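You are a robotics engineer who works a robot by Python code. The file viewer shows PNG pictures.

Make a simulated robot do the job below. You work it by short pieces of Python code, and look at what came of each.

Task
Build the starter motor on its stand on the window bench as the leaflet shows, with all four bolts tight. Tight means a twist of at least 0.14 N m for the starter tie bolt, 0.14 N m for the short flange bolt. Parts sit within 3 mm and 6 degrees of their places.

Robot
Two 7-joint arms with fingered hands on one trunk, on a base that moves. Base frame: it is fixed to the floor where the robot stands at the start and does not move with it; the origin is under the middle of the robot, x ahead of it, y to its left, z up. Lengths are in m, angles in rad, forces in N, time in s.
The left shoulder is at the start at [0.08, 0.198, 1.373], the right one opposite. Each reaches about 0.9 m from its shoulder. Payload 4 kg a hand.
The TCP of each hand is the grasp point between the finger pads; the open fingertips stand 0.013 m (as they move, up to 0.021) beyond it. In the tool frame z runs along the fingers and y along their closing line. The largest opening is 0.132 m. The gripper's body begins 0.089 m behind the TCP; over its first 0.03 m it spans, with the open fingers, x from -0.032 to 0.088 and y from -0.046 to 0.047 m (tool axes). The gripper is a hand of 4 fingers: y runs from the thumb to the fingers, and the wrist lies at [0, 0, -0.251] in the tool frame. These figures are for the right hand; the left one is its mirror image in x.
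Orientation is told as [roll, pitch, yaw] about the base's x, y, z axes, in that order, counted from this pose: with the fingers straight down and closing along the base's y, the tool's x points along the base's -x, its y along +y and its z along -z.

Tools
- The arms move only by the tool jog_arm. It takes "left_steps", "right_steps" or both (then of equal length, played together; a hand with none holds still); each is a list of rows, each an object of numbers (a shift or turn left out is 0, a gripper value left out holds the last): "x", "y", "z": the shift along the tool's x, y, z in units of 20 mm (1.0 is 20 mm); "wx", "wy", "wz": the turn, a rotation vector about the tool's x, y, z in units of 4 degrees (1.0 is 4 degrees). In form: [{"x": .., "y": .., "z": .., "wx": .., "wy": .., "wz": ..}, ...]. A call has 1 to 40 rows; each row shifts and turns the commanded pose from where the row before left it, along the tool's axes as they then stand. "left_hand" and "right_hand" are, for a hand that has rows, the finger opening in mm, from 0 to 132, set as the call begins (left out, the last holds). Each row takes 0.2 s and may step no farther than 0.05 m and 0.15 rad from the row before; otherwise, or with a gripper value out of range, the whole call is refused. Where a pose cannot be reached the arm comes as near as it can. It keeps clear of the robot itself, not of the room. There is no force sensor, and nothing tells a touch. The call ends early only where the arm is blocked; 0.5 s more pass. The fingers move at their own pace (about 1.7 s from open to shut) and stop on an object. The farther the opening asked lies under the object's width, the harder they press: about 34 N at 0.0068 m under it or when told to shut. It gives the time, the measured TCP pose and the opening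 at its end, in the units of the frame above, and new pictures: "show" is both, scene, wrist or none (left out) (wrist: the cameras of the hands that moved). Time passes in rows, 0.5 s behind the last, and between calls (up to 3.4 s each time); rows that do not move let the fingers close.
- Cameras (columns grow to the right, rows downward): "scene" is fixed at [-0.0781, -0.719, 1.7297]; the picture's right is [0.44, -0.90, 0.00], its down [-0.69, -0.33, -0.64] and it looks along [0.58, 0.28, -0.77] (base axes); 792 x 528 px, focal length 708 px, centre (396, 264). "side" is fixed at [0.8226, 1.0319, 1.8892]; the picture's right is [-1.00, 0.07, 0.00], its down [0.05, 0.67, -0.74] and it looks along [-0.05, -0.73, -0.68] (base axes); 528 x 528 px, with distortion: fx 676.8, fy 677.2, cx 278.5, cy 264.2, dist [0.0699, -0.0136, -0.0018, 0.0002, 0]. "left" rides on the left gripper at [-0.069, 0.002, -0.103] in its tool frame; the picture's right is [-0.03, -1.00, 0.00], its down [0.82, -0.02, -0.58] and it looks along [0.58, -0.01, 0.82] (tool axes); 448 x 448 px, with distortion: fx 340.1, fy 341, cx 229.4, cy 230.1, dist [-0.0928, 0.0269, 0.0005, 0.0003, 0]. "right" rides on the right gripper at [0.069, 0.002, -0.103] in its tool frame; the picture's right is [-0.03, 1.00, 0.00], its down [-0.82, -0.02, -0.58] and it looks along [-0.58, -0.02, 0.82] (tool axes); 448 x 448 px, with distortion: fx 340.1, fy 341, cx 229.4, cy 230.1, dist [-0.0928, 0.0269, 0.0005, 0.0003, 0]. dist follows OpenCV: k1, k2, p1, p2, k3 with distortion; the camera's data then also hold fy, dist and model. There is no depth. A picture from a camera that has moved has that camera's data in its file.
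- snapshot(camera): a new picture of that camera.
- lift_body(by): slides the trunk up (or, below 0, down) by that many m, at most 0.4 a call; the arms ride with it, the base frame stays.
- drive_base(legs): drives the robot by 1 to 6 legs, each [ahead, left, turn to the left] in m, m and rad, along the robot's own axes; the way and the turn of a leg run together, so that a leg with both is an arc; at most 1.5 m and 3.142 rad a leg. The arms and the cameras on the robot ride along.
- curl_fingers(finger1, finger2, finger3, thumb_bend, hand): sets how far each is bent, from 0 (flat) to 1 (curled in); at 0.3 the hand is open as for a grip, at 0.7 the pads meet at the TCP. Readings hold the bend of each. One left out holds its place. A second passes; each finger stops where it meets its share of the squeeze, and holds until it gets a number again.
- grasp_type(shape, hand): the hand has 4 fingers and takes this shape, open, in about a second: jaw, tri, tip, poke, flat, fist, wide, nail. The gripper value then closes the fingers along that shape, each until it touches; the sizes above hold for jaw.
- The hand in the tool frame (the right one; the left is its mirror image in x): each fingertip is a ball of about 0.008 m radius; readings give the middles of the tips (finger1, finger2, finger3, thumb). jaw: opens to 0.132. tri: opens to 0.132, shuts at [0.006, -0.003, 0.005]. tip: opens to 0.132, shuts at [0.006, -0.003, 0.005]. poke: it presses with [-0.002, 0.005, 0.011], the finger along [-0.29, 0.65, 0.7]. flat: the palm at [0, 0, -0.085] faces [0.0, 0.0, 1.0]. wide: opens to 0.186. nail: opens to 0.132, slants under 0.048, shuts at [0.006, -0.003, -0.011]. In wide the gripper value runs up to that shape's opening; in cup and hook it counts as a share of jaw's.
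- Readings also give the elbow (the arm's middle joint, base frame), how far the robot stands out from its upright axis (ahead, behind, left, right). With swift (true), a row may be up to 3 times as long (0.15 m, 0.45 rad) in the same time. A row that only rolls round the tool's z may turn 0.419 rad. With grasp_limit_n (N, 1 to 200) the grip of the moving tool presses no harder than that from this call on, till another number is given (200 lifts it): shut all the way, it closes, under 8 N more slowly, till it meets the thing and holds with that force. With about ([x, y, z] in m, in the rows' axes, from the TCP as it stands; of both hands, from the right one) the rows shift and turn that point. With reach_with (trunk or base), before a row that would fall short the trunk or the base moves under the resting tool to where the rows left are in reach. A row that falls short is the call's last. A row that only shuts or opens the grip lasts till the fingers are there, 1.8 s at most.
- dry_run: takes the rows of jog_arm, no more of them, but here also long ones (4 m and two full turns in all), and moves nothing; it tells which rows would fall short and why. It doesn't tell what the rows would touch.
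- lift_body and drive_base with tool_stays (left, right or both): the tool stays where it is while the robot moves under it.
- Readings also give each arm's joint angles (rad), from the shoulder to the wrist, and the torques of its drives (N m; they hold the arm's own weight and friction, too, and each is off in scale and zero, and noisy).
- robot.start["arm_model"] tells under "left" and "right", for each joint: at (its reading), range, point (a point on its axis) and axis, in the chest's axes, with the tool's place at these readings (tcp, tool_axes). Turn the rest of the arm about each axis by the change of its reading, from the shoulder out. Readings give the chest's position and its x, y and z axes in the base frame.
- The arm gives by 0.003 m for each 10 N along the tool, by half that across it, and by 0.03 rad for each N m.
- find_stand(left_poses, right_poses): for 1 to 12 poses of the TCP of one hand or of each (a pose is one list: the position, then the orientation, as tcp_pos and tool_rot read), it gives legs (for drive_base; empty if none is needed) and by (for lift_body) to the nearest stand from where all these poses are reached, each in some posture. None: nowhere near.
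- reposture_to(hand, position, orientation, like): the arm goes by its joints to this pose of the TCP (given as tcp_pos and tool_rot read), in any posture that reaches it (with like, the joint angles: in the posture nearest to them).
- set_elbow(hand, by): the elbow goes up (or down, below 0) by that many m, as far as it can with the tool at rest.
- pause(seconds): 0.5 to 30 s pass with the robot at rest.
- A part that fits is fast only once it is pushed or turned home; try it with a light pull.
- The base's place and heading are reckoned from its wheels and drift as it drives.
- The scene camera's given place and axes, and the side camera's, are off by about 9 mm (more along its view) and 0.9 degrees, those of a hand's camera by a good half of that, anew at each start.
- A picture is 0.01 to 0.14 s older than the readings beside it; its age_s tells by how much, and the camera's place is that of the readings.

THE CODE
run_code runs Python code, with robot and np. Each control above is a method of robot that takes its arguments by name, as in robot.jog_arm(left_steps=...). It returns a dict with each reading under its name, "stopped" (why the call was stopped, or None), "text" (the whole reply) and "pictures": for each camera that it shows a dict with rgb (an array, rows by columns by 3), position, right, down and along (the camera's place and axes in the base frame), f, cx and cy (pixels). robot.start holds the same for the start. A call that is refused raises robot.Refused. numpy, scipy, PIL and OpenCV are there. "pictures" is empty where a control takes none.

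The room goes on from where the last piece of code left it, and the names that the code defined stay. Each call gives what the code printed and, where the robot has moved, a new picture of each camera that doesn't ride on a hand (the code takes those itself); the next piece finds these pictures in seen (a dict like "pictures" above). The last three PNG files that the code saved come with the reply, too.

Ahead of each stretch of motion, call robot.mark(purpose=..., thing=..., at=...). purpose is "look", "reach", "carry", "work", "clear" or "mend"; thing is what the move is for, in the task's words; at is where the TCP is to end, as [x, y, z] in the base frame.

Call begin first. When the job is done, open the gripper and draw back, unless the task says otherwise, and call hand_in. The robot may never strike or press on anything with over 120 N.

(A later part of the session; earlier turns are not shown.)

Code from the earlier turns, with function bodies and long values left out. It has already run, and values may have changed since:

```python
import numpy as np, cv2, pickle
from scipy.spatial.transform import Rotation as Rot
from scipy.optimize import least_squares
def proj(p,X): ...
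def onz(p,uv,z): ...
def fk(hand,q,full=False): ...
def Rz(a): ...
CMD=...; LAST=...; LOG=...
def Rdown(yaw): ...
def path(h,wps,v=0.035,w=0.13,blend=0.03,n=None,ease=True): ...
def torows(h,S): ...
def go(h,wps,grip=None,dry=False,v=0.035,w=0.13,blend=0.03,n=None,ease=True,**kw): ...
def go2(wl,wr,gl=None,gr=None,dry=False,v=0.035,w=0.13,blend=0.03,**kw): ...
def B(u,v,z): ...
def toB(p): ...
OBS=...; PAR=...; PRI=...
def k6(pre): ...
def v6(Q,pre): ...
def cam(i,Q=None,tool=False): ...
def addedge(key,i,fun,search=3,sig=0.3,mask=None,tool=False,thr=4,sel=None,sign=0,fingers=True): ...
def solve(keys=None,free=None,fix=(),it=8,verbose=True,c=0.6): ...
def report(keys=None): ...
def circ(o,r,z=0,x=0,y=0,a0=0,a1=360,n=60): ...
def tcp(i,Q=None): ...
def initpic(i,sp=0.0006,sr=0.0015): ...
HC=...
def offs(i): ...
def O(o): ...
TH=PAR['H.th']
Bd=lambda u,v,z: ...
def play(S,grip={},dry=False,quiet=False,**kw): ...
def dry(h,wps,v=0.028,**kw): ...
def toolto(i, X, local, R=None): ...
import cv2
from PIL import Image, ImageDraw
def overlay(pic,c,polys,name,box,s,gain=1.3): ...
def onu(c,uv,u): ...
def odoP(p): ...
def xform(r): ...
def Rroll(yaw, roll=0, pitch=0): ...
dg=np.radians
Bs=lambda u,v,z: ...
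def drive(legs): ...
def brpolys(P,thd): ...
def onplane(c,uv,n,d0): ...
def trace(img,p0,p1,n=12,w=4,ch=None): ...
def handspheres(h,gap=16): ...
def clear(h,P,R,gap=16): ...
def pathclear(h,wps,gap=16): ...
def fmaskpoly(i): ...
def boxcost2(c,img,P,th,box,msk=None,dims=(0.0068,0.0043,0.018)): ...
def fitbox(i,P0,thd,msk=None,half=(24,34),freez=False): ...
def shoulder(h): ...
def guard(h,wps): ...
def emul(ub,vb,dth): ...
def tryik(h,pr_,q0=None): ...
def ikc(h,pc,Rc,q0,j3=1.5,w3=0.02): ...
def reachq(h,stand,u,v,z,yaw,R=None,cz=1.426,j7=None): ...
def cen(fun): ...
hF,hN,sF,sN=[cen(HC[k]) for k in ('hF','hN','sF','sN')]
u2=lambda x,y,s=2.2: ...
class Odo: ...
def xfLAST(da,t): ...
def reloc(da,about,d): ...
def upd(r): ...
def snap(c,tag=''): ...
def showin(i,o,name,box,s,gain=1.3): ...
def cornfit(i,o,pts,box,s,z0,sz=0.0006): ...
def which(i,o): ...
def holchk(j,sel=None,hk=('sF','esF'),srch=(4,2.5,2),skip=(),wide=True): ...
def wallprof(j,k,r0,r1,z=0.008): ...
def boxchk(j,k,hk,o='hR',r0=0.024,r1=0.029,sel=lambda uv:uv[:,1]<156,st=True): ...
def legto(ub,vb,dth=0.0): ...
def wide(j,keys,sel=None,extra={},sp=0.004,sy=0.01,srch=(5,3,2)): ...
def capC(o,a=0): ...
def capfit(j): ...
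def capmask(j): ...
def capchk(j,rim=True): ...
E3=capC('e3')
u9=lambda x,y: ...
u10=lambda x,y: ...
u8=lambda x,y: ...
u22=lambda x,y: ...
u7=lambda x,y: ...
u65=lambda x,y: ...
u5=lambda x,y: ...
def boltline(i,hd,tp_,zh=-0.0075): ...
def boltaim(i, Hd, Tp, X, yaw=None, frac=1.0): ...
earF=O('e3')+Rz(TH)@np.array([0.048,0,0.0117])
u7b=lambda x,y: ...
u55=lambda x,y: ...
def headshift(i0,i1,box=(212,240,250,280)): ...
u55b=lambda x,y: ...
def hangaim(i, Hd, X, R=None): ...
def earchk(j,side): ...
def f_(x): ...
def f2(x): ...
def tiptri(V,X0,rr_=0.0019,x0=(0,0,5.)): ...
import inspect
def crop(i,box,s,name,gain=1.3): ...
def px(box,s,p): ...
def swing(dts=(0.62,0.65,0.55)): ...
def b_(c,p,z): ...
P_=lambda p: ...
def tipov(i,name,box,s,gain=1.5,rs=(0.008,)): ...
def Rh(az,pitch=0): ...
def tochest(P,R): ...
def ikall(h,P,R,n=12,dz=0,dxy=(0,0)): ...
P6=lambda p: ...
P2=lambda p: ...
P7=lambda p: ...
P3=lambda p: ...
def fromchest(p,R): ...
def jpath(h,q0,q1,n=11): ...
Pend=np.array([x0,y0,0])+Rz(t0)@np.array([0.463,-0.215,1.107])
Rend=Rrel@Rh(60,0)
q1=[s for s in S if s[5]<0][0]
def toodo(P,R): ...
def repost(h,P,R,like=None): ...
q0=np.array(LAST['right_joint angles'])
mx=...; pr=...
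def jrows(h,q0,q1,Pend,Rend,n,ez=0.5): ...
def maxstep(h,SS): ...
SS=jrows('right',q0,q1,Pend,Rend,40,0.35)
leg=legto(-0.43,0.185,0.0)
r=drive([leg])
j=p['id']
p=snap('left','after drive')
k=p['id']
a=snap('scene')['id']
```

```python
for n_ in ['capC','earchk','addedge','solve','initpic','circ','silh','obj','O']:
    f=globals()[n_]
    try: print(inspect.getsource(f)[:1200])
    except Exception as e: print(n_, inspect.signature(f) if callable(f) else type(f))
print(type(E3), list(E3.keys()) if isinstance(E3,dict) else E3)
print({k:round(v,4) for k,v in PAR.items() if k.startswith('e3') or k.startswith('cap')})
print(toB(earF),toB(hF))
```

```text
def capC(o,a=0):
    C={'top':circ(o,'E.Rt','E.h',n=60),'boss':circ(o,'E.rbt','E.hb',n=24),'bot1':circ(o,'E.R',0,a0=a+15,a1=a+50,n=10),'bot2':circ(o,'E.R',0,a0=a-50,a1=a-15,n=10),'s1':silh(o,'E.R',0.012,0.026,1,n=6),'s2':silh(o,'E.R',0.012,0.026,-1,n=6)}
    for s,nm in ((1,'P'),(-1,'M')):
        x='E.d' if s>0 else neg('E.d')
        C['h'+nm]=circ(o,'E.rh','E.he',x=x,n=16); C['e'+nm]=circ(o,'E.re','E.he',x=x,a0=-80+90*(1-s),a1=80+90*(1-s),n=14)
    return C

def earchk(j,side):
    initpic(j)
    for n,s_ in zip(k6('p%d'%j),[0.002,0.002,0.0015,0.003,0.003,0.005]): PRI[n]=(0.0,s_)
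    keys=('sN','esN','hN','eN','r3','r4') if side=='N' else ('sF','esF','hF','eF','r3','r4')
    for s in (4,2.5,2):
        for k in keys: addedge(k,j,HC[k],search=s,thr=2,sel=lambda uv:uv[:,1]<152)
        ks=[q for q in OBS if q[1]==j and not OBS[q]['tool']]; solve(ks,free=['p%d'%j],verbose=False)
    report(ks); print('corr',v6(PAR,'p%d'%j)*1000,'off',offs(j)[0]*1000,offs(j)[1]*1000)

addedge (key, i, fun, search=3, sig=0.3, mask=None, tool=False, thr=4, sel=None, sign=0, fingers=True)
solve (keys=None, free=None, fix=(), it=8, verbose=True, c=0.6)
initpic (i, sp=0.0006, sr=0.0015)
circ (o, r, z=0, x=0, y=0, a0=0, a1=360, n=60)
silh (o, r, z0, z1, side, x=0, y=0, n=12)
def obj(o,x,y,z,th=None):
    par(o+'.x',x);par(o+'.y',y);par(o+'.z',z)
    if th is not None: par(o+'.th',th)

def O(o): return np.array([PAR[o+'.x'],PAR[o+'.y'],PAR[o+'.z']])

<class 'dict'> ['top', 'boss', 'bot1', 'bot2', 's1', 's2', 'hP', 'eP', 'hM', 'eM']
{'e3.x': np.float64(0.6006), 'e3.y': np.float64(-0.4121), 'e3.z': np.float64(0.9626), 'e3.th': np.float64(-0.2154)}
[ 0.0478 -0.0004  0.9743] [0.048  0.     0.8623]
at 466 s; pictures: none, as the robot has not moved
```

```python
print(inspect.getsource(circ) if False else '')
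def ovl(i,funs,name,box,s,gain=1.2,extra=()):
    c=cam(i); polys=[]
    for f in funs:
        try: Pw=f(PAR,c)
        except TypeError:
            Pw=f(PAR)
        polys.append((np.array(Pw),(255,0,0)))
    overlay(LOG[i],c,polys+list(extra),name,box,s,gain)
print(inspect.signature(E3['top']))
initpic(j)
ovl(j,[E3[k_] for k_ in ('top','boss','hP','eP')]+[HC[k_] for k_ in ('hF','eF')],'a.png',(90,290,290,448),5,1.0)
```

```text
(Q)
at 466 s; pictures: a.png
```

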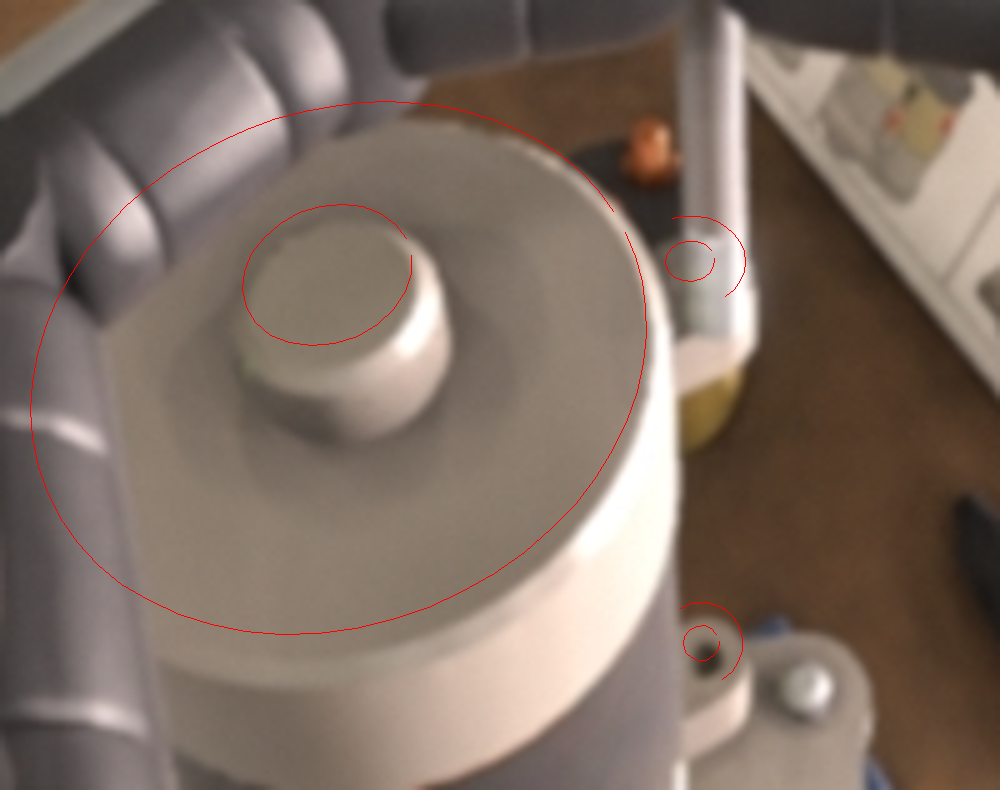

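```python
initpic(j)
for n,s_ in zip(k6('p%d'%j),[0.005,0.005,0.003,0.004,0.004,0.01]): PRI[n]=(0.0,s_)
# hand-picked points
P5=lambda p:px((90,290),5,p)
def fitpts(i,pairs,sp=(0.005,0.005,0.003,0.004,0.004,0.01)):
    names=k6('p%d'%i)
    def f_(x):
        for n,v_ in zip(names,x): PAR[n]=v_
        c=cam(i); out=[np.array(proj(c,X)).ravel()-np.array(p) for X,p in pairs]
        return np.r_[np.concatenate(out)/0.5,np.array(x)/np.array(sp)]
    r_=least_squares(f_,np.zeros(6),x_scale=sp); f_(r_.x); print('res',np.round(r_.fun[:-6]*0.5,2),'corr',np.round(r_.x*1000,2)); return r_.x
print(PAR['E.hb'],PAR['E.rbt'],PAR['E.h'],PAR['E.Rt'])
fitpts(j,[(hF,P5((708,659))),(O('e3')+[0,0,PAR['E.hb']],P5((326,297)))])
for s in (3,2):
    addedge('boss',j,E3['boss'],search=s,thr=2,fingers=False); addedge('hF',j,HC['hF'],search=s,thr=2,fingers=False);addedge('eF',j,HC['eF'],search=s,thr=2,fingers=False)
    addedge('top',j,E3['top'],search=s,thr=2,fingers=False,sel=lambda uv:(uv[:,1]<345)&(uv[:,0]>175))
    ks=[q for q in OBS if q[1]==j]; solve(ks,free=['p%d'%j],verbose=False)
report(ks); print('corr',v6(PAR,'p%d'%j)*1000,'off',offs(j)[0]*1000,offs(j)[1]*1000)
ovl(j,[E3[k_] for k_ in ('top','boss','hP','eP')]+[HC[k_] for k_ in ('hF','eF')],'a.png',(90,290,290,448),5,1.0)
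print(toB(tcp(j)[0]))
tp,tR=tcp(j); Hh=tp+tR@[0.0565,-0.0008,-0.0055]; Tt=tp+tR@[-0.075,0.0018,-0.0055]
overlay(LOG[a],cam(a),[(np.array([Hh,Tt]),(255,0,0))],'b.png',(420,100,480,210),8,1.3)
```

```text
0.0410970018882628 0.00992670196382786 0.02932882452760399 0.03700436706587991
res [-0.27  0.16  0.17 -0.11] corr [ 2.16  2.82 -0.26  0.78  3.25 -0.7 ]
boss@321:0.66/22 hF@321:0.95/14 eF@321:0.28/12 top@321:0.77/10
corr [  0.2603   4.7782  -2.3565  -2.7262  -5.626  -14.9435] off [  3.3378  -0.1299 -10.4439] [  6.6509  -5.0884 -12.7879]
[ 0.03   -0.0323  1.0966]
at 466 s; pictures: a.png, b.png
```

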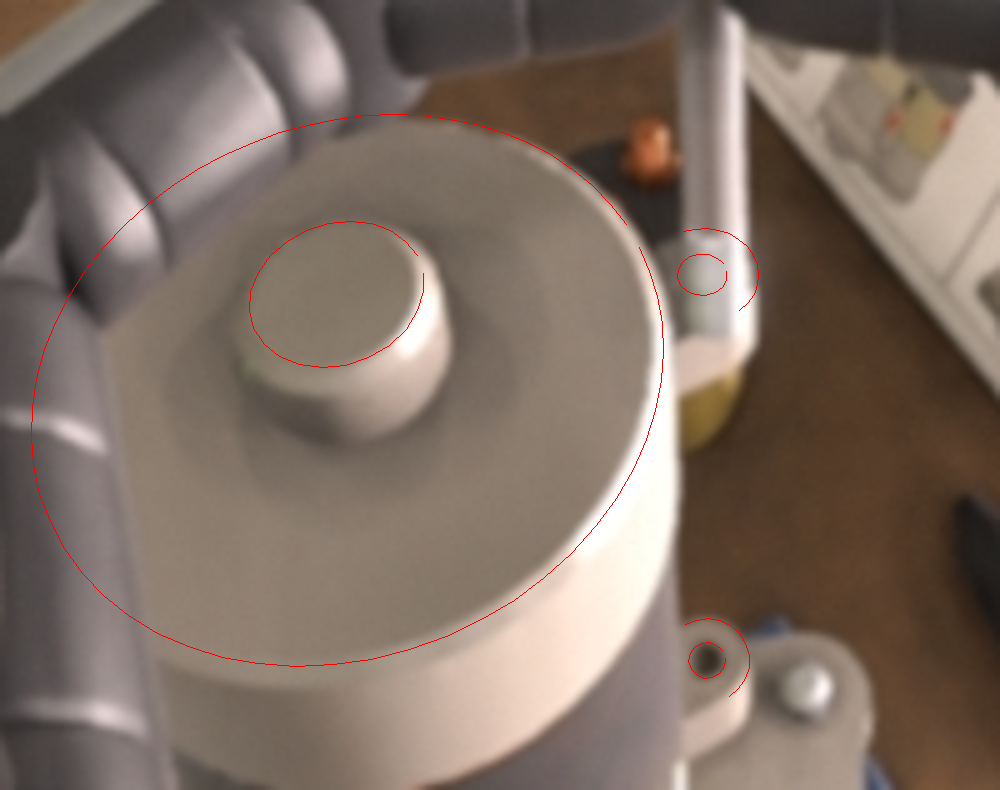

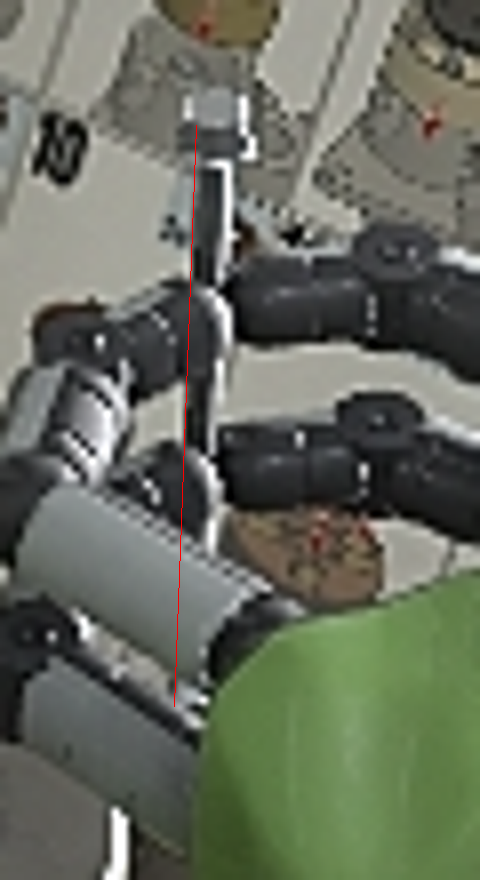

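```python
HD=np.array([0.0565,-0.0008,-0.0055]); TP=np.array([-0.075,0.0018,-0.0055])
names=k6('p%d'%j); sp=np.array([0.005,0.005,0.002,0.004,0.004,0.008])
def f_(x):
    for n,v_ in zip(names,x): PAR[n]=v_
    c=cam(j); tp,tR=tcp(j)
    out=[(np.array(proj(c,X)).ravel()-np.array(p))/0.7 for X,p in [(hF,P5((708,659))),(O('e3')+[0,0,PAR['E.hb']],P5((332,297))),(earF,P5((703,282)))]]
    out[2]=out[2]*0.2
    out.append((np.array(proj(cam(a),tp+tR@HD)).ravel()-px((420,100),8,(216,108)))/0.7)
    return np.r_[np.concatenate(out),x/sp]
r_=least_squares(f_,np.zeros(6),x_scale=sp); f_(r_.x); print(np.round(r_.fun,2),np.round(r_.x*1000,1)); print(toB(tcp(j)[0]))
tp,tR=tcp(j); print('tip',toB(tp+tR@TP),'head',toB(tp+tR@HD))
print(toB(shoulder('left')),toB(shoulder('right')))
```

```text
[-0.15  0.19  0.08 -0.16 -0.46 -0.26 -0.19  0.07  0.25  0.5   0.43  0.16  0.31 -0.  ] [ 1.2  2.5  0.9  0.6  1.3 -0. ]
[ 0.0314 -0.0343  1.0998]
tip [ 0.0299 -0.0393  1.0247] head [ 0.0281 -0.0392  1.1563]
[-0.3493  0.3761  1.4287] [-0.3495 -0.0179  1.4279]
at 466 s; pictures: none, as the robot has not moved
```

```python
def boltcmd(i,X):
    tp,tR=tcp(i); cp,cR=LOG[i]['cmd']; ax_=tR@(HD-TP); ax_/=np.linalg.norm(ax_)
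    Ra=Rot.from_rotvec(np.cross(ax_,[0,0,1])).as_matrix(); R=Ra@cR
    return toolto(i,X,TP,R),R
tr_,Rr_=boltcmd(j,earF+Bd(0.5,0,20))
d_=tr_-CMD['right'][0]; Ra_=Rr_@CMD['right'][1].T
reloc(0,[0,0,0],[0.0012,0.0025,0])
tr_=CMD['right'][0]+d_; Rr_=Ra_@CMD['right'][1]
print(toB(tr_))
wr=[(tr_+[0,0,0.022],Rr_),(tr_,Rr_)]
RL=Rdown(TH+dg(0)); tl_=B(0.066,0.085,1.118)
wl=[(B(0.075,0.33,1.10),Rdown(TH+dg(20))),(tl_,RL)]
guard('left',wl); r=dry('left',wl)
robot.mark(purpose='carry',thing='starter tie bolt',at=[float(x) for x in tr_])
r=go2(wl,wr,gl=20,v=0.032)
j=snap('right','tieA at ear')['id']; k=snap('left','tieA at ear')['id']; a=snap('scene')['id']; print(j,k,a,toB(tcp(j)[0]),toB(tcp(k)[0]))
crop(j,(0,0,448,448),2,'a.png',1.0); crop(k,(0,0,448,448),2,'b.png',1.2)
```

```text
ODO {'a': 0.018, 't': array([-0.0003, -0.0032,  0.    ])}
[0.0467 0.0087 1.0766]
guard (r,dz,margin) [(0.426, -0.329, 0.039), (0.508, -0.311, 0.041)]
22 every row is in reach
left pos [ 0.6831 -0.3403  1.1196] rpy [-0.003 -0.006 -0.2  ] | meas-cmd mm [0.4 1.5 1.6] mrad [-4.1 -5.3  3. ] w 0.0199 t 470.7
right pos [ 0.6507 -0.4129  1.0715] rpy [-1.632  1.551  2.353] | meas-cmd mm [ 2.3 -0.3 -5.1] mrad [10.9  1.   1.1] w 0.0001 t 470.7
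324 325 326 [0.049  0.0084 1.0728] [0.0659 0.0863 1.1196]
at 471 s; pictures: scene, side, a.png, b.png
```

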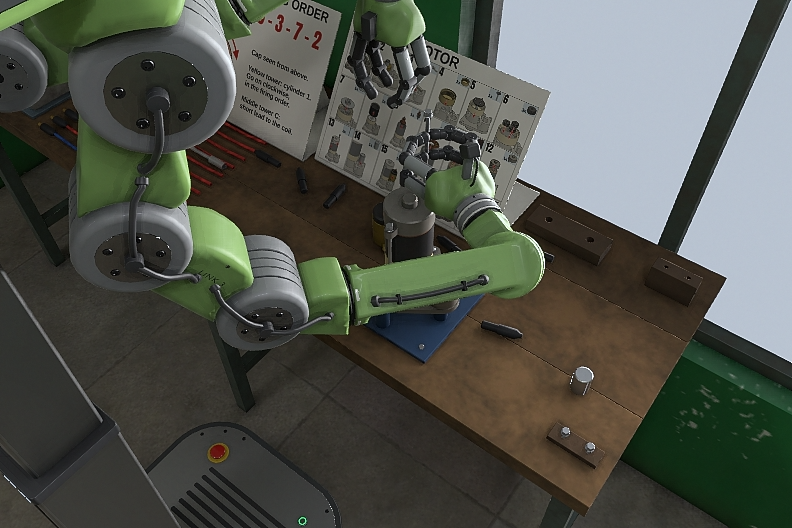

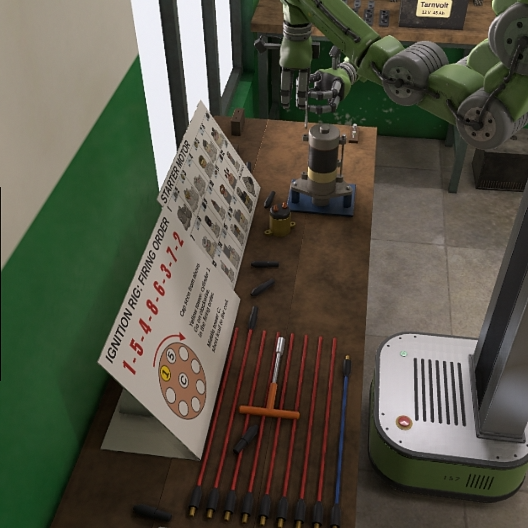

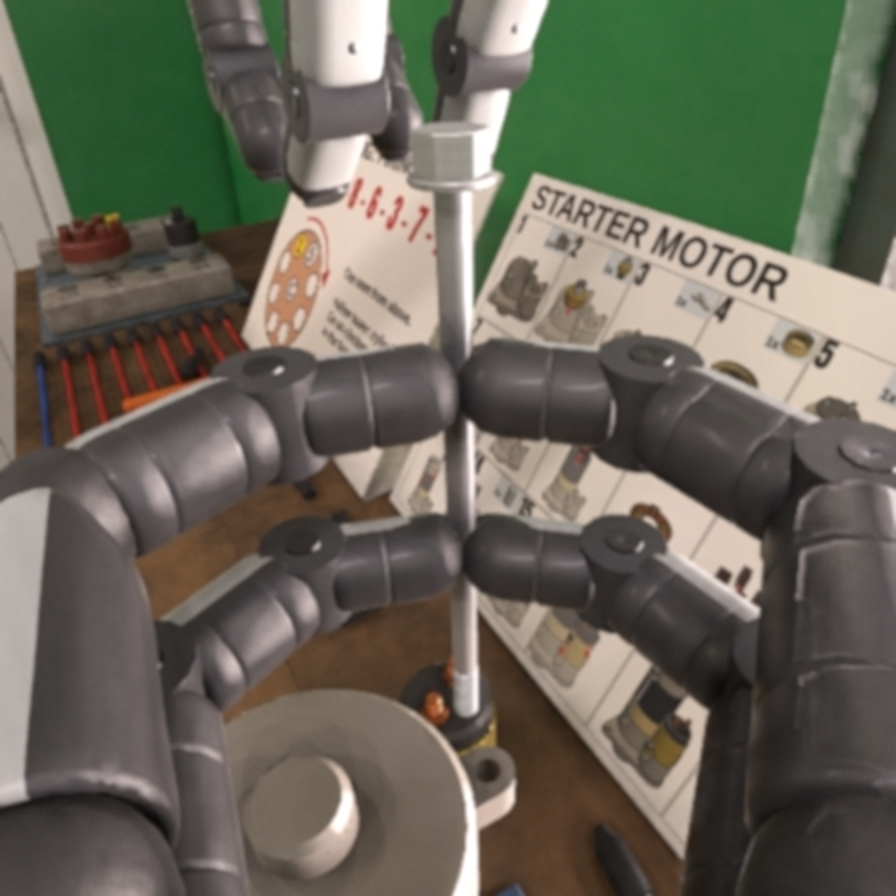

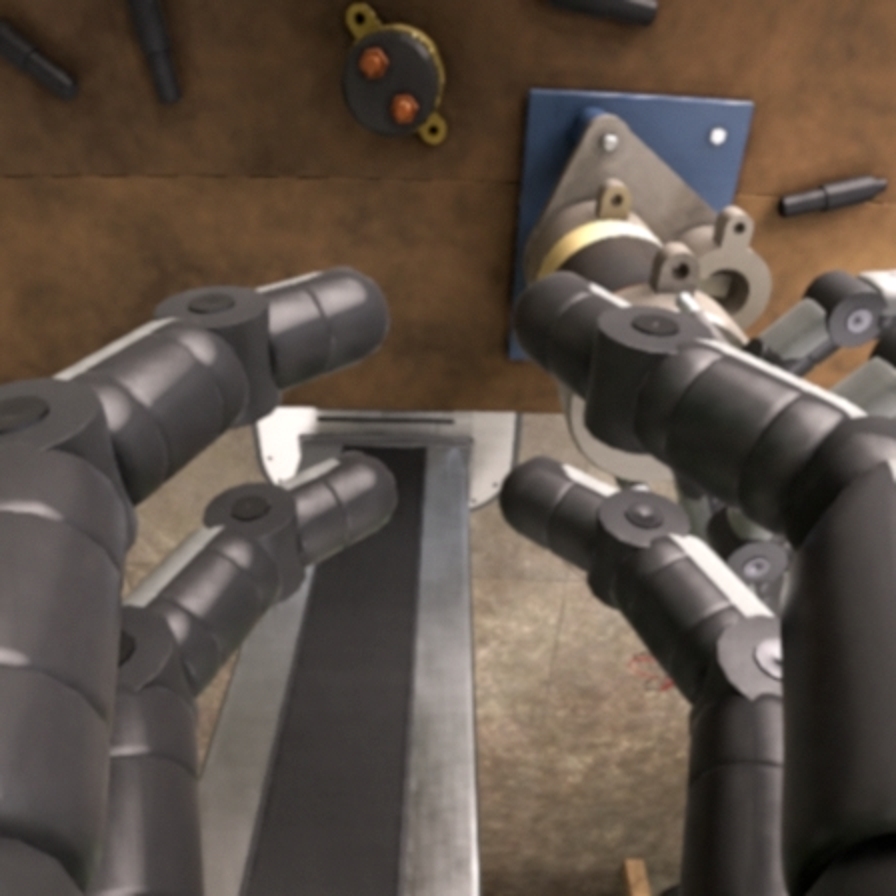

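```python
crop(j,(215,330,275,410),11,'a.png',1.1); crop(k,(315,115,375,175),14,'b.png',1.1)
print(proj(cam(j),earF),proj(cam(k),earF),proj(cam(k),hF))
```

```text
[240.8657 384.6147] [340.4013 135.5995] [309.293   99.3173]
at 471 s; pictures: a.png, b.png
```

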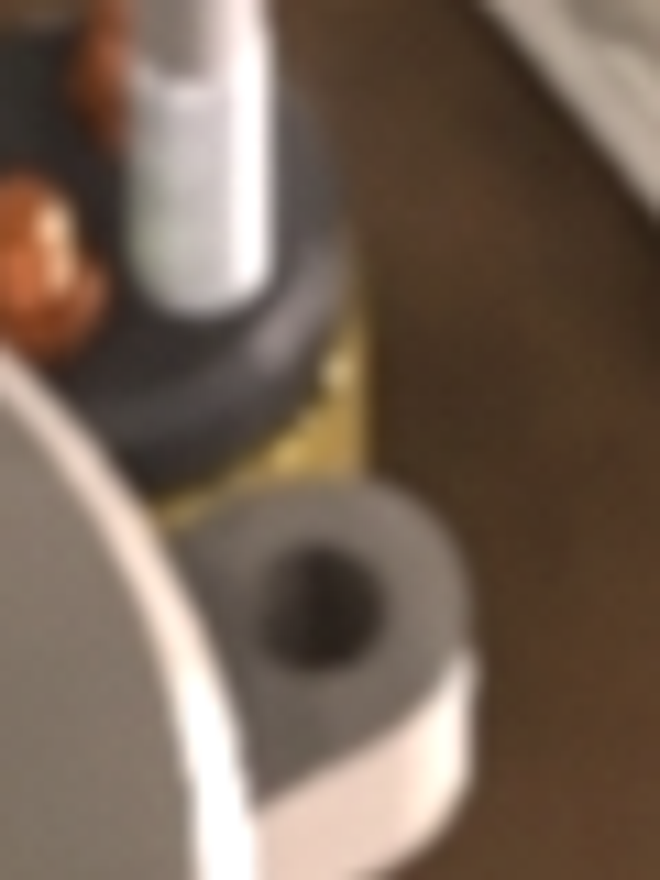

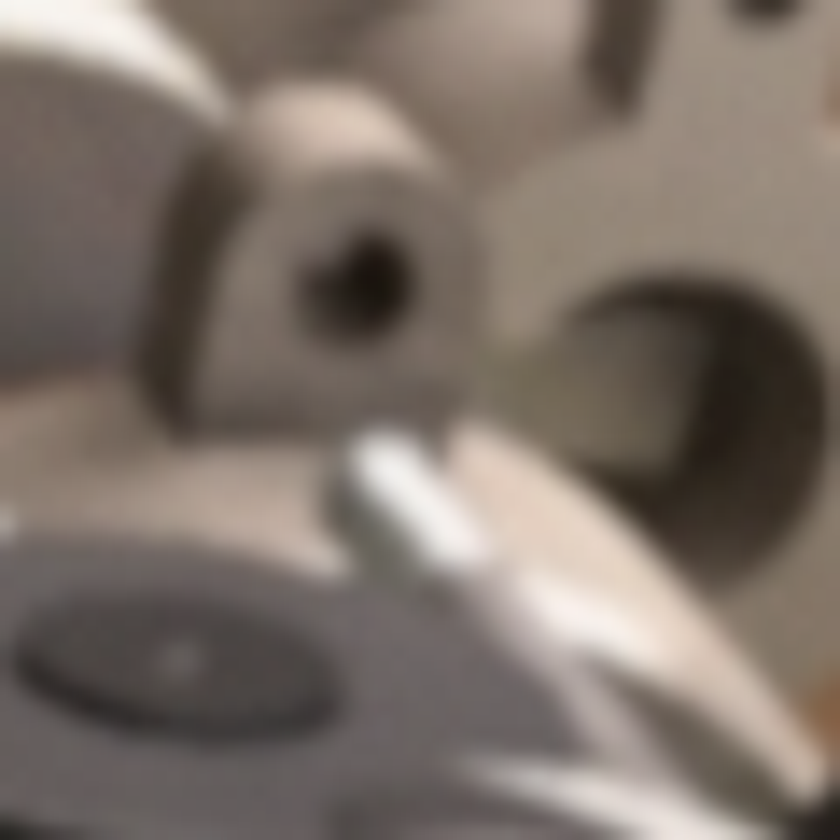

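```python
x=tiptri([(cam(j),px((215,330),11,(205,317)),px((215,330),11,(320,607))),(cam(k),px((315,115),14,(350,450)),px((315,115),14,(356,291)))],earF,x0=(0,0,20))
tp,tR=tcp(j); print((toB(tp+tR@TP)-toB(earF))*1000, Rz(-TH)@tR@(HD-TP)*1000)
print('hole by right cam',(toB(onz(cam(j),px((215,330),11,(320,607)),earF[2]))-toB(earF))*1000,' by left',(toB(onz(cam(k),px((315,115),14,(356,291)),earF[2]))-toB(earF))*1000)
```

```text
rel hole [-2.51  5.32 22.05] [ 0.38  0.04 -0.34  0.39]
[-1.1333  3.9098 23.4242] [ -0.1155  -0.0877 131.5256]
hole by right cam [ 1.2219 -0.7858  0.    ]  by left [0.2244 0.4095 0.    ]
at 471 s; pictures: none, as the robot has not moved
```

```python
cp,cR=CMD['right']; t1=cp+Bd(2.5,-5.3,-18)
robot.mark(purpose='carry',thing='starter tie bolt',at=[float(x) for x in t1])
r=go('right',[(cp+Bd(2.5,-5.3,-8),cR),(t1,cR)],n=5,blend=0.005)
j=snap('right','tieA at ear2')['id']; k=snap('left','tieA at ear2')['id']
crop(j,(205,325,265,390),12,'a.png',1.1); crop(k,(320,115,365,160),18,'b.png',1.1)
```

```text
right pos [ 0.6518 -0.4176  1.0541] rpy [-1.68   1.55   2.305] | meas-cmd mm [ 2.   0.7 -4.5] mrad [12.3  1.   1.1] w 0.0001 t 472.8
at 473 s; pictures: scene, side, a.png, b.png
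```

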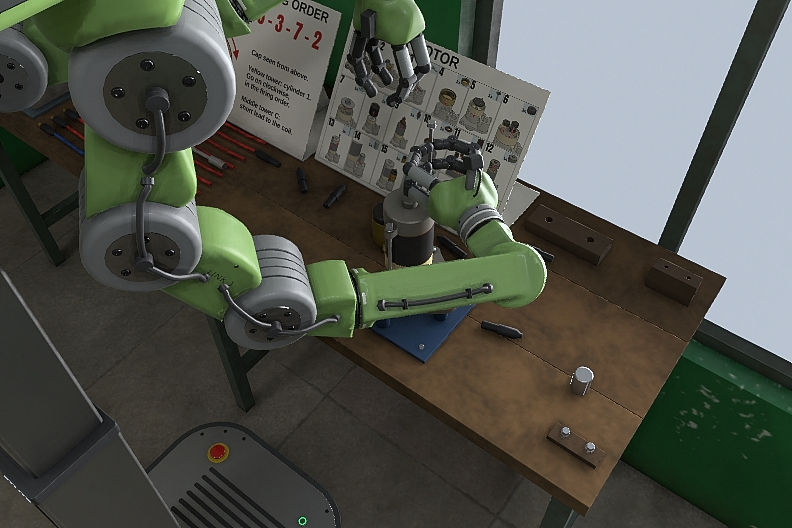

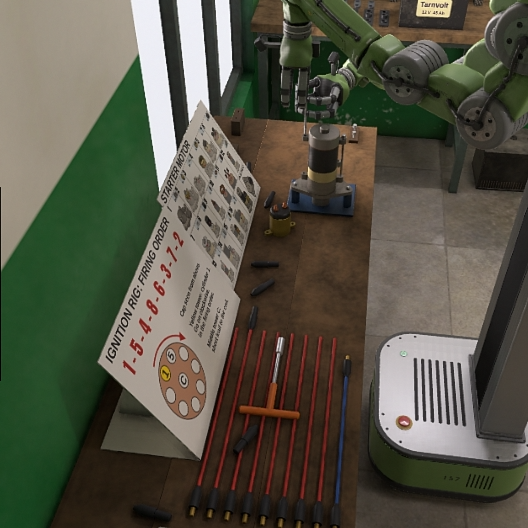

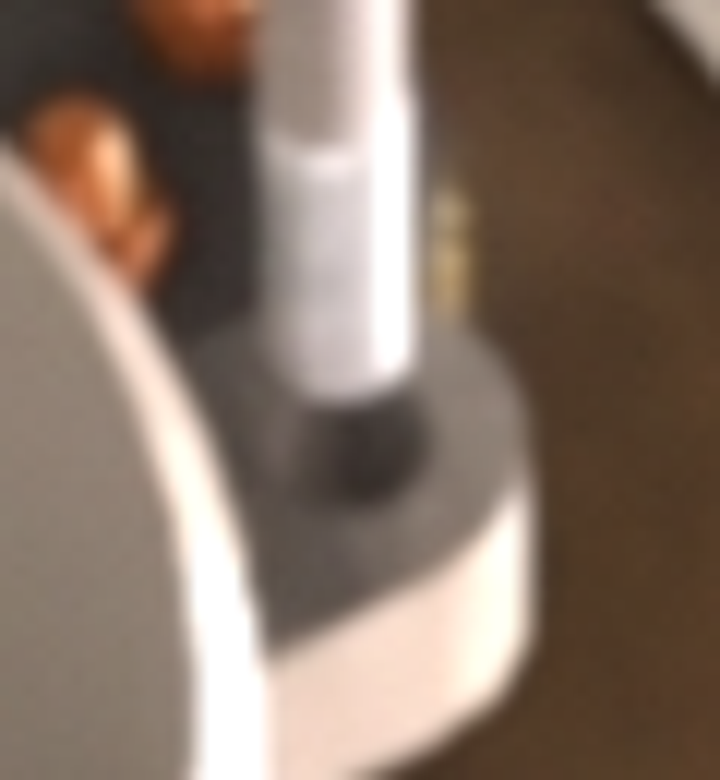

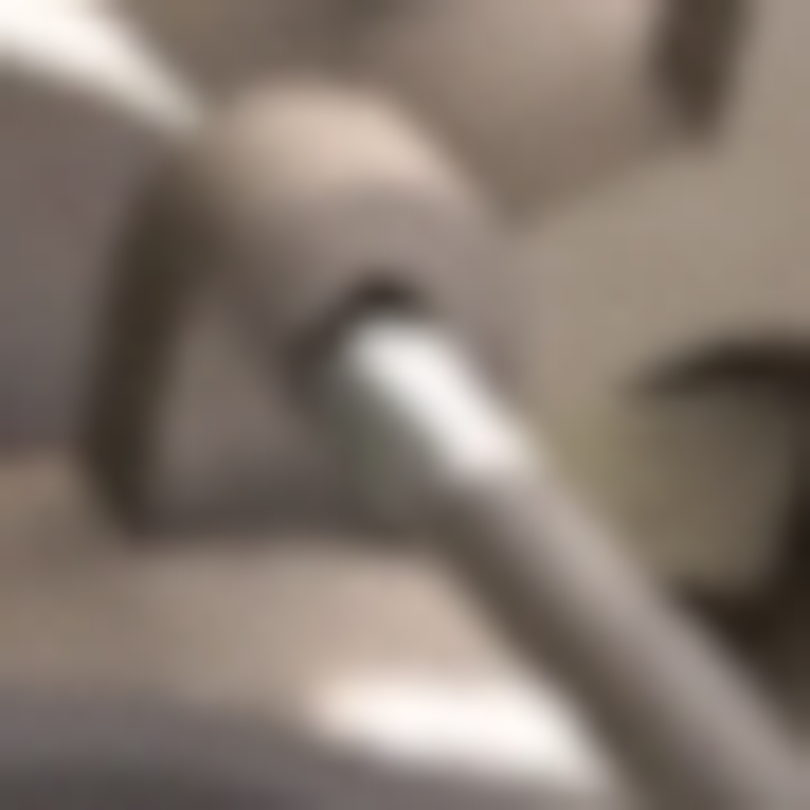

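```python
x=tiptri([(cam(j),px((205,325),12,(341,402)),px((205,325),12,(355,438))),(cam(k),px((320,115),18,(345,335)),px((315,115),14,(356,291)))],earF,x0=(0,0,4))
tp,tR=tcp(j); print((toB(tp+tR@TP)-toB(earF))*1000)
# hand clearance over the cap after 18 mm more
Sx=handspheres('right',0); W_=np.array([toB(tp+[0,0,-0.0185]+tR@s[:3]) for s in Sx]); rr_=np.hypot(W_[:,0],W_[:,1])
for w_,r0,s in zip(W_,rr_,Sx):
    if r0-s[3]<0.06 and w_[2]-s[3]<1.02: print(np.round(w_,3),round(r0-s[3],3),round(w_[2]-s[3],4))
```

```text
rel hole [0.62 1.41 3.08] [ 0.81  0.06 -0.74  0.88]
[ 1.4041 -1.1846  5.3122]
[0.047 0.012 1.018] 0.04 1.0098
[0.027 0.004 1.019] 0.017 1.0081
[ 0.014 -0.005  1.019] 0.005 1.0087
[ 0.001 -0.015  1.019] 0.004 1.0078
[-0.006 -0.033  1.019] 0.023 1.0087
[-0.013 -0.052  1.019] 0.043 1.0086
[-0.029 -0.066  1.016] 0.06 1.0037
[0.061 0.004 1.018] 0.052 1.0095
[ 0.063 -0.017  1.018] 0.055 1.0073
at 473 s; pictures: none, as the robot has not moved
```

```python
x=tiptri([(cam(j),px((205,325),12,(341,402)),px((205,325),12,(353,438))),(cam(k),px((320,115),18,(347,333)),px((320,115),18,(359,347)))],earF,x0=(0,0,4))
A_=LOG[325]['rgb'].astype(np.float32).mean(2); B_=LOG[k]['rgb'].astype(np.float32).mean(2)
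print(cv2.phaseCorrelate(A_[40:125,260:390],B_[40:125,260:390]))
```

```text
rel hole [0.22 0.89 4.06] [ 0.43  0.03 -0.39  0.47]
((0.2128602008999252, -0.8448792255821402), 0.9793179365244422)
at 473 s; pictures: none, as the robot has not moved
```

```python
cp,cR=CMD['right']; t1=cp+Bd(-0.2,-0.7,-19)
lp,lR=CMD['left']; tl_=toolto(k,np.r_[earF[:2],1.112],[0.018,0,0])
robot.mark(purpose='carry',thing='starter tie bolt',at=[float(x) for x in t1])
Sr=path('right',[(cp+Bd(-0.2,-0.7,-2),cR),(t1,cR)],n=6,blend=0.002)
Sl=path('left',[(tl_+[0,0,0.003],lR),(tl_,lR)],n=8,blend=0.002)
Sr=Sr+[Sr[-1]]*3; Sl=[(lp,lR)]+Sl
r=play({'left':Sl,'right':Sr},grip={'left':22})
j=snap('right','tieA in ear')['id']; k=snap('left','tieA in ear')['id']; print(j,k,toB(tcp(j)[0]),toB(tcp(k)[0]),r['right_joint torques'])
crop(j,(0,0,448,448),2,'a.png',1.0); crop(k,(0,0,448,448),2,'b.png',1.2)
```

```text
left pos [ 0.6641 -0.4262  1.1108] rpy [-0.003 -0.006 -0.198] | meas-cmd mm [-0.6  0.9  3.5] mrad [-4.1 -5.3  5. ] w 0.0215 t 475.9
right pos [ 0.6514 -0.4208  1.0352] rpy [-1.68   1.55   2.305] | meas-cmd mm [ 2.  -1.8 -4.4] mrad [12.3  1.   1.1] w 0.0001 t 475.9
329 330 [0.0518 0.0015 1.0357] [ 0.0653 -0.0004  1.11  ] [0.19, 8.37, 8.8, 6.13, 1.21, 0.61, 0.08]
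at 476 s; pictures: scene, side, a.png, b.png
```

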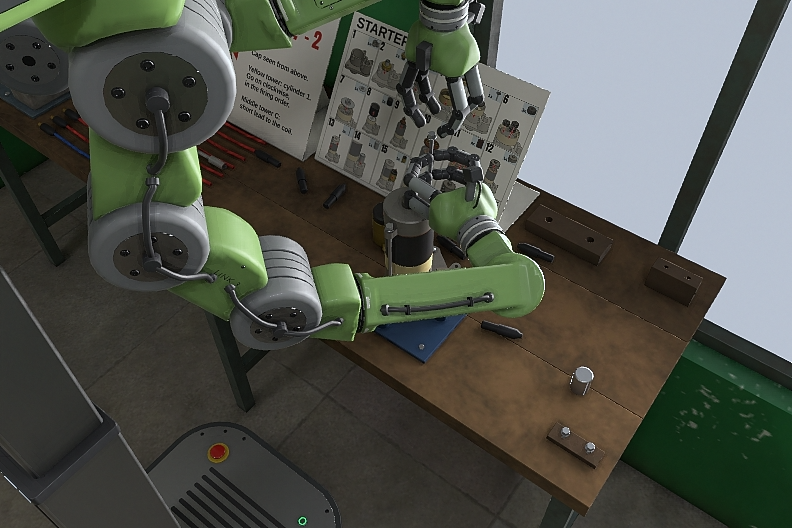

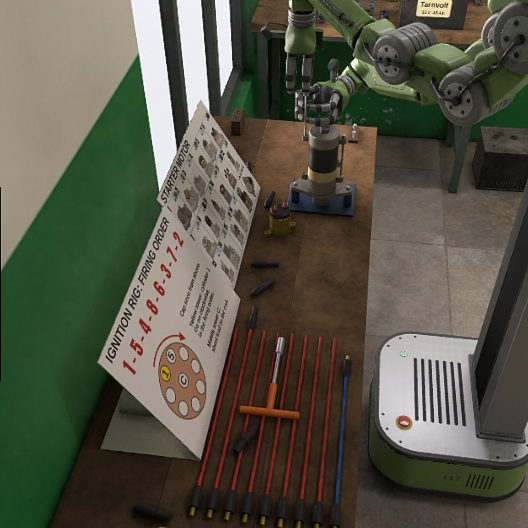

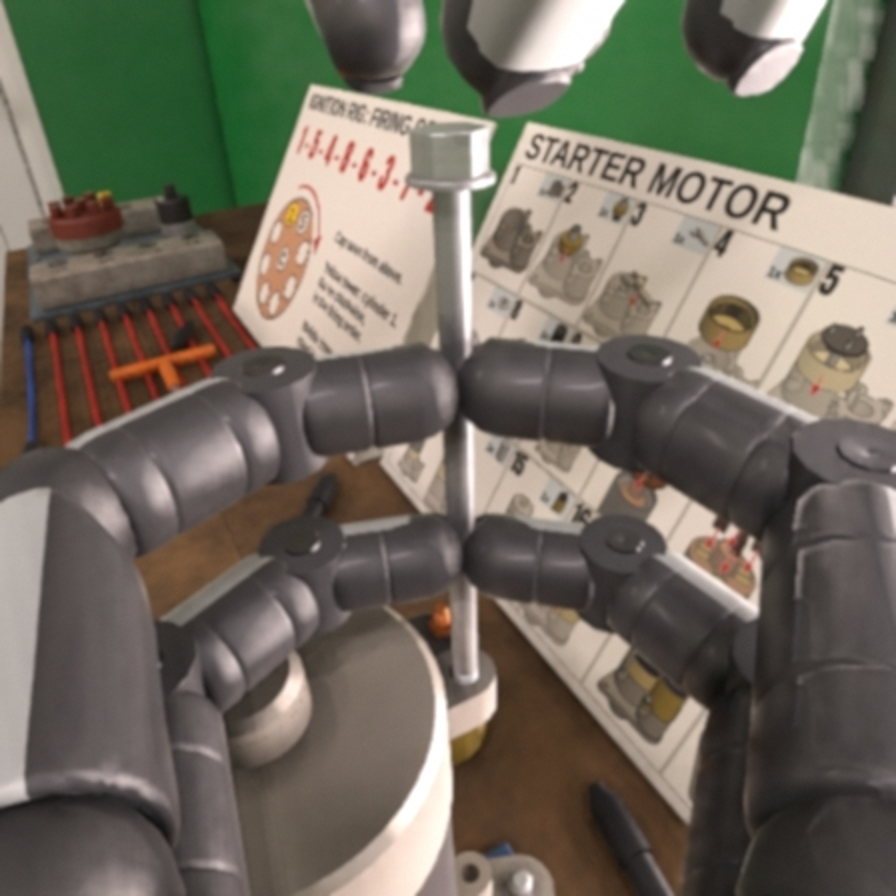

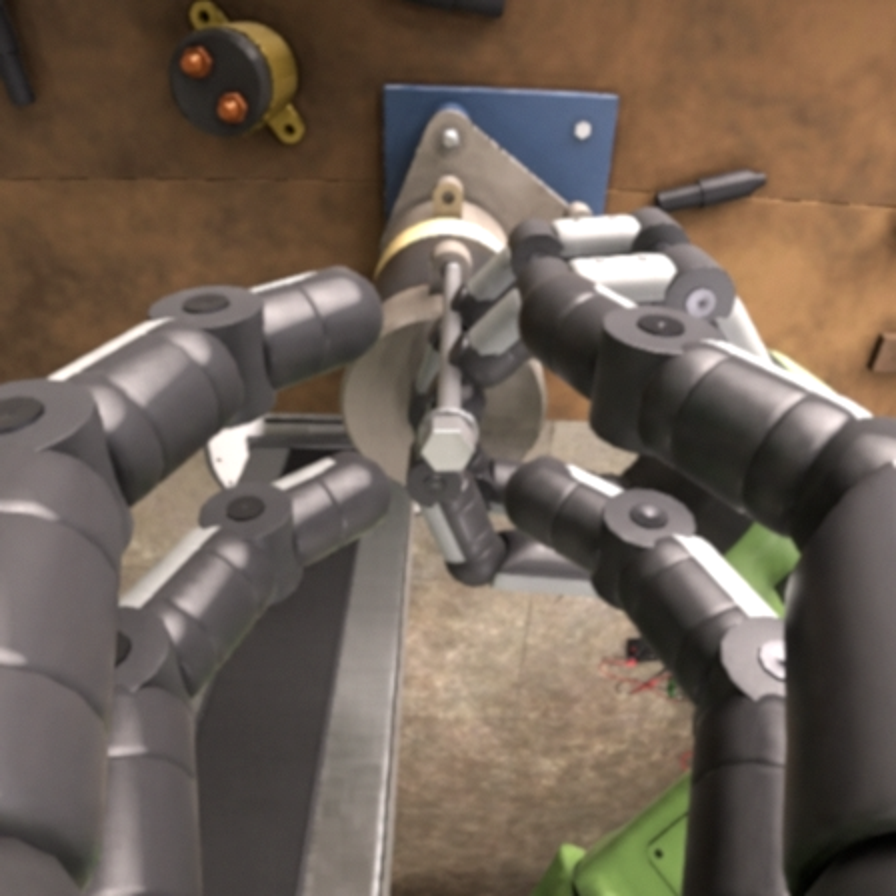

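```python
crop(k,(200,195,250,245),16,'a.png',1.2); crop(k,(205,80,245,145),14,'b.png',1.2)
tpl,tRl=tcp(k); tp,tR=tcp(j); Hw=tp+tR@HD
print('head in left tool by readings',tRl.T@(Hw-tpl)*1000)
polys=[]
for T in np.array(LOG[k]['read']['left_fingertips']):
    W=tpl+tRl@T; c=cam(j); d=W-np.array(c['position']); d/=np.linalg.norm(d); e1=np.cross(d,[0,0,1]); e1/=np.linalg.norm(e1); e2=np.cross(d,e1)
    polys.append((np.array([W+0.008*(np.cos(t)*e1+np.sin(t)*e2) for t in np.linspace(0,6.283,40)]),(255,0,0)))
overlay(LOG[j],cam(j),polys,'c.png',(140,0,420,110),4,1.1); print(LOG[k]['read']['left_fingertips'])
```

```text
head in left tool by readings [16.1076 -2.9558 17.8017]
[[-0.0175, 0.0186, 0.0045], [0.018, 0.0193, 0.006], [0.0176, -0.0187, 0.0054], [-0.0185, -0.0197, 0.0055]]
at 476 s; pictures: a.png, b.png, c.png
```

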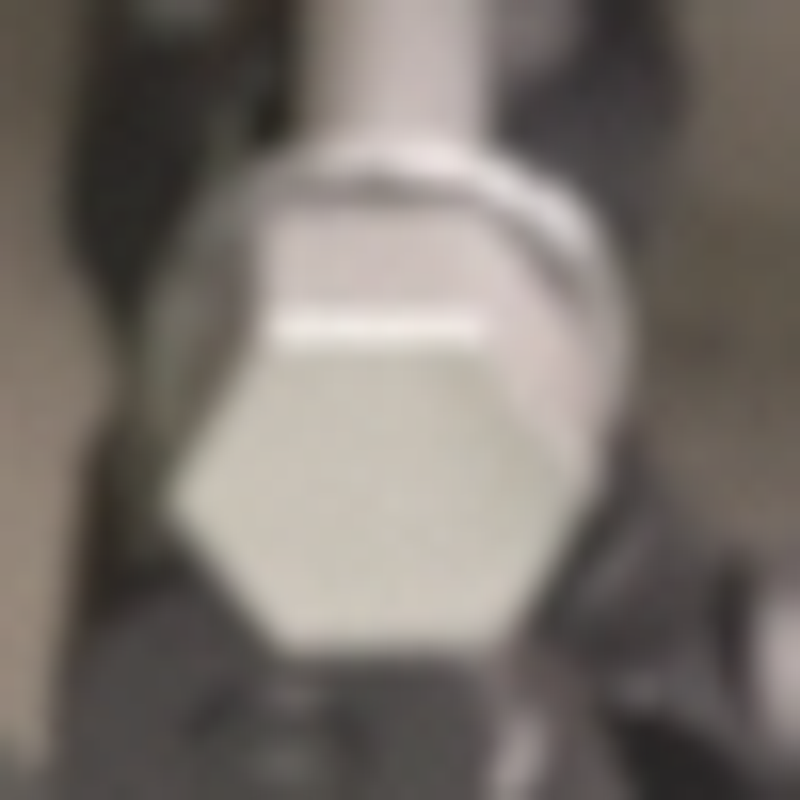

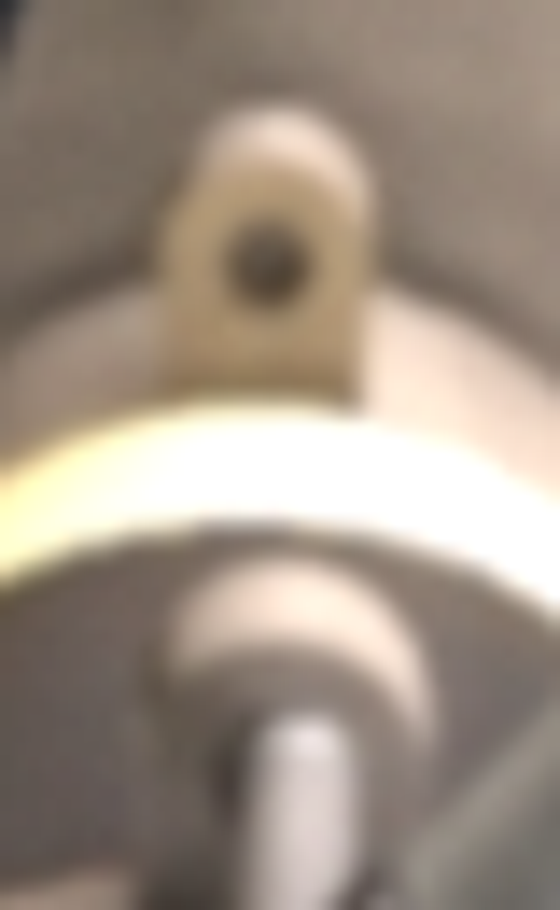

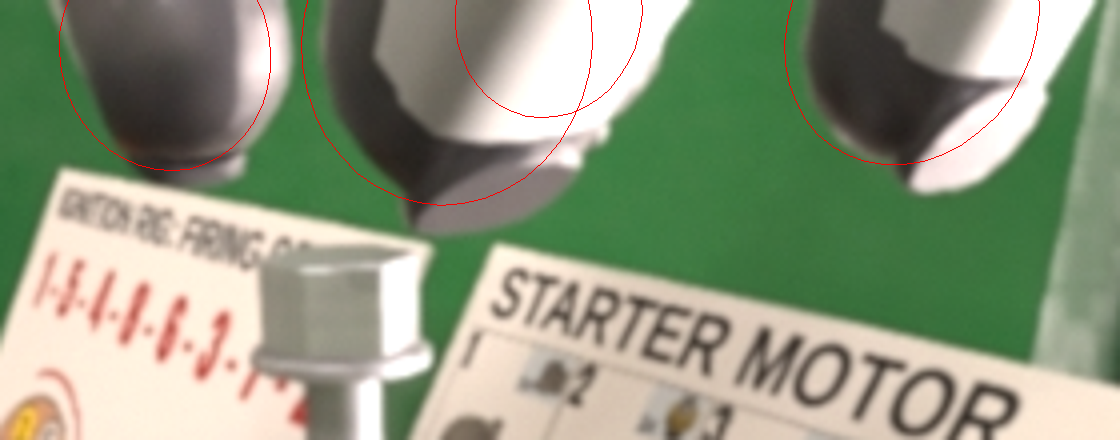

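```python
ct=cam(k,tool=True); P16=lambda p:px((200,195),16,p)
for zh in (0.016,0.018,0.020):
    print(zh,np.round(onz(ct,P16((386,492)),zh)*1000,1),np.linalg.norm(onz(ct,P16((165,505)),zh+.0004)-onz(ct,P16((603,487)),zh+.0004))*1000, np.linalg.norm(onz(ct,P16((380,327)),zh+.0004)-onz(ct,P16((390,657)),zh+.0004))*1000)
P14=lambda p:px((205,80),14,p)
zl=tpl[2]
print('hF',np.round(onz(ct,P14((268,264)),zl-hF[2])*1000,1),'cap hole',np.round(onz(ct,P14((295,762)),zl-earF[2])*1000,1))
print('plumb dir in tool',tRl.T@[0,0,-1])
print('hF pred',np.round(tRl.T@(hF-tpl)*1000,1),'earF pred',np.round(tRl.T@(earF-tpl)*1000,1))
tipov(k,'a.png',(160,200,290,290),8,1.2)
```

```text
0.016 [15.4  0.1 16. ] 11.390609102774743 10.292711601395695
0.018 [16.7  0.1 18. ] 11.58492675749478 10.46829971622317
0.02 [18.   0.1 20. ] 11.779244412214815 10.643887831050643
hF [ 19.3   2.6 247.8] cap hole [ 17.6  -0.  135.7]
plumb dir in tool [0.0056 0.0025 1.    ]
hF pred [ 18.7   1.1 247.7] earF pred [ 18.3   0.5 135.6]
at 476 s; pictures: a.png
```

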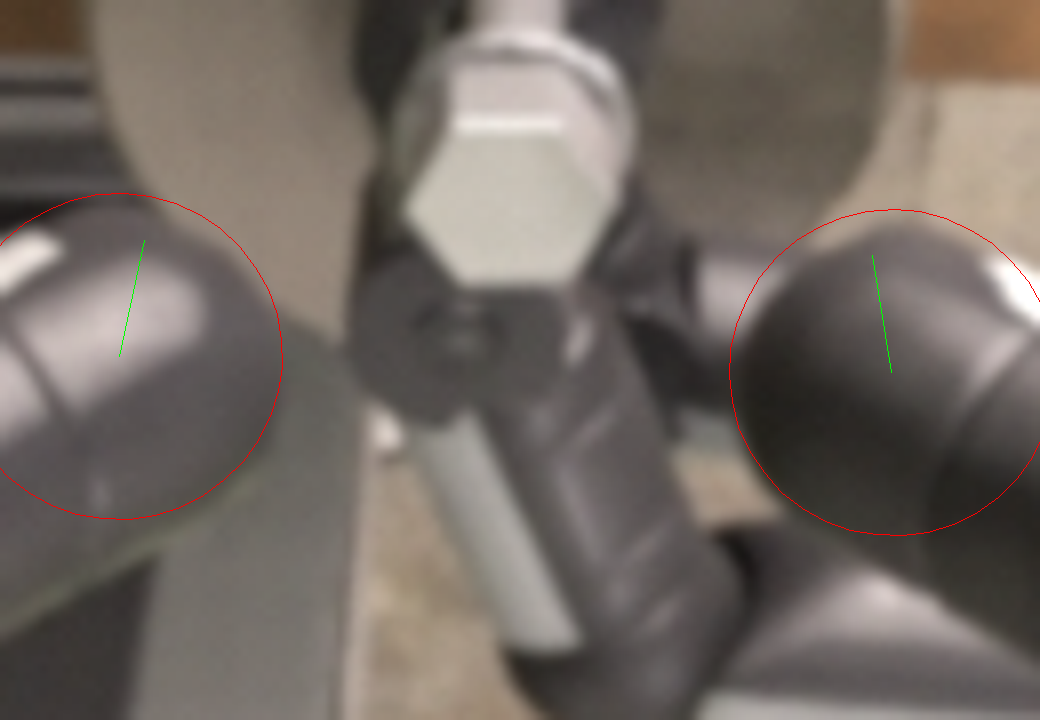

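```python
lp,lR=CMD['left']; t1=lp+Bd(1.5,0,-26.3)
robot.mark(purpose='reach',thing='starter tie bolt',at=[float(x) for x in t1])
r=go('left',[(lp+Bd(1.5,0,-8),lR),(t1,lR)],n=5,blend=0.005)
j=snap('right','tieA handover')['id']; k=snap('left','tieA handover')['id']; print(j,k,toB(tcp(j)[0]),toB(tcp(k)[0]))
def lefttips_in_right(j,k,name,box,s):
    tpl,tRl=tcp(k); polys=[]
    for T in np.array(LOG[k]['read']['left_fingertips']):
        W=tpl+tRl@T; c=cam(j); d=W-np.array(c['position']); d/=np.linalg.norm(d); e1=np.cross(d,[0,0,1]); e1/=np.linalg.norm(e1); e2=np.cross(d,e1)
        polys.append((np.array([W+0.008*(np.cos(t)*e1+np.sin(t)*e2) for t in np.linspace(0,6.283,40)]),(255,0,0)))
    overlay(LOG[j],cam(j),polys,name,box,s,1.1)
lefttips_in_right(j,k,'a.png',(140,40,330,200),5)
tipov(k,'b.png',(160,205,290,305),8,1.2)
```

```text
left pos [ 0.6666 -0.4265  1.0826] rpy [-0.003 -0.006 -0.198] | meas-cmd mm [0.5 0.8 1.6] mrad [-4.1 -5.3  5. ] w 0.0215 t 477.2
331 332 [0.0518 0.0015 1.0356] [ 0.0683 -0.001   1.0832]
at 477 s; pictures: scene, side, a.png, b.png
```

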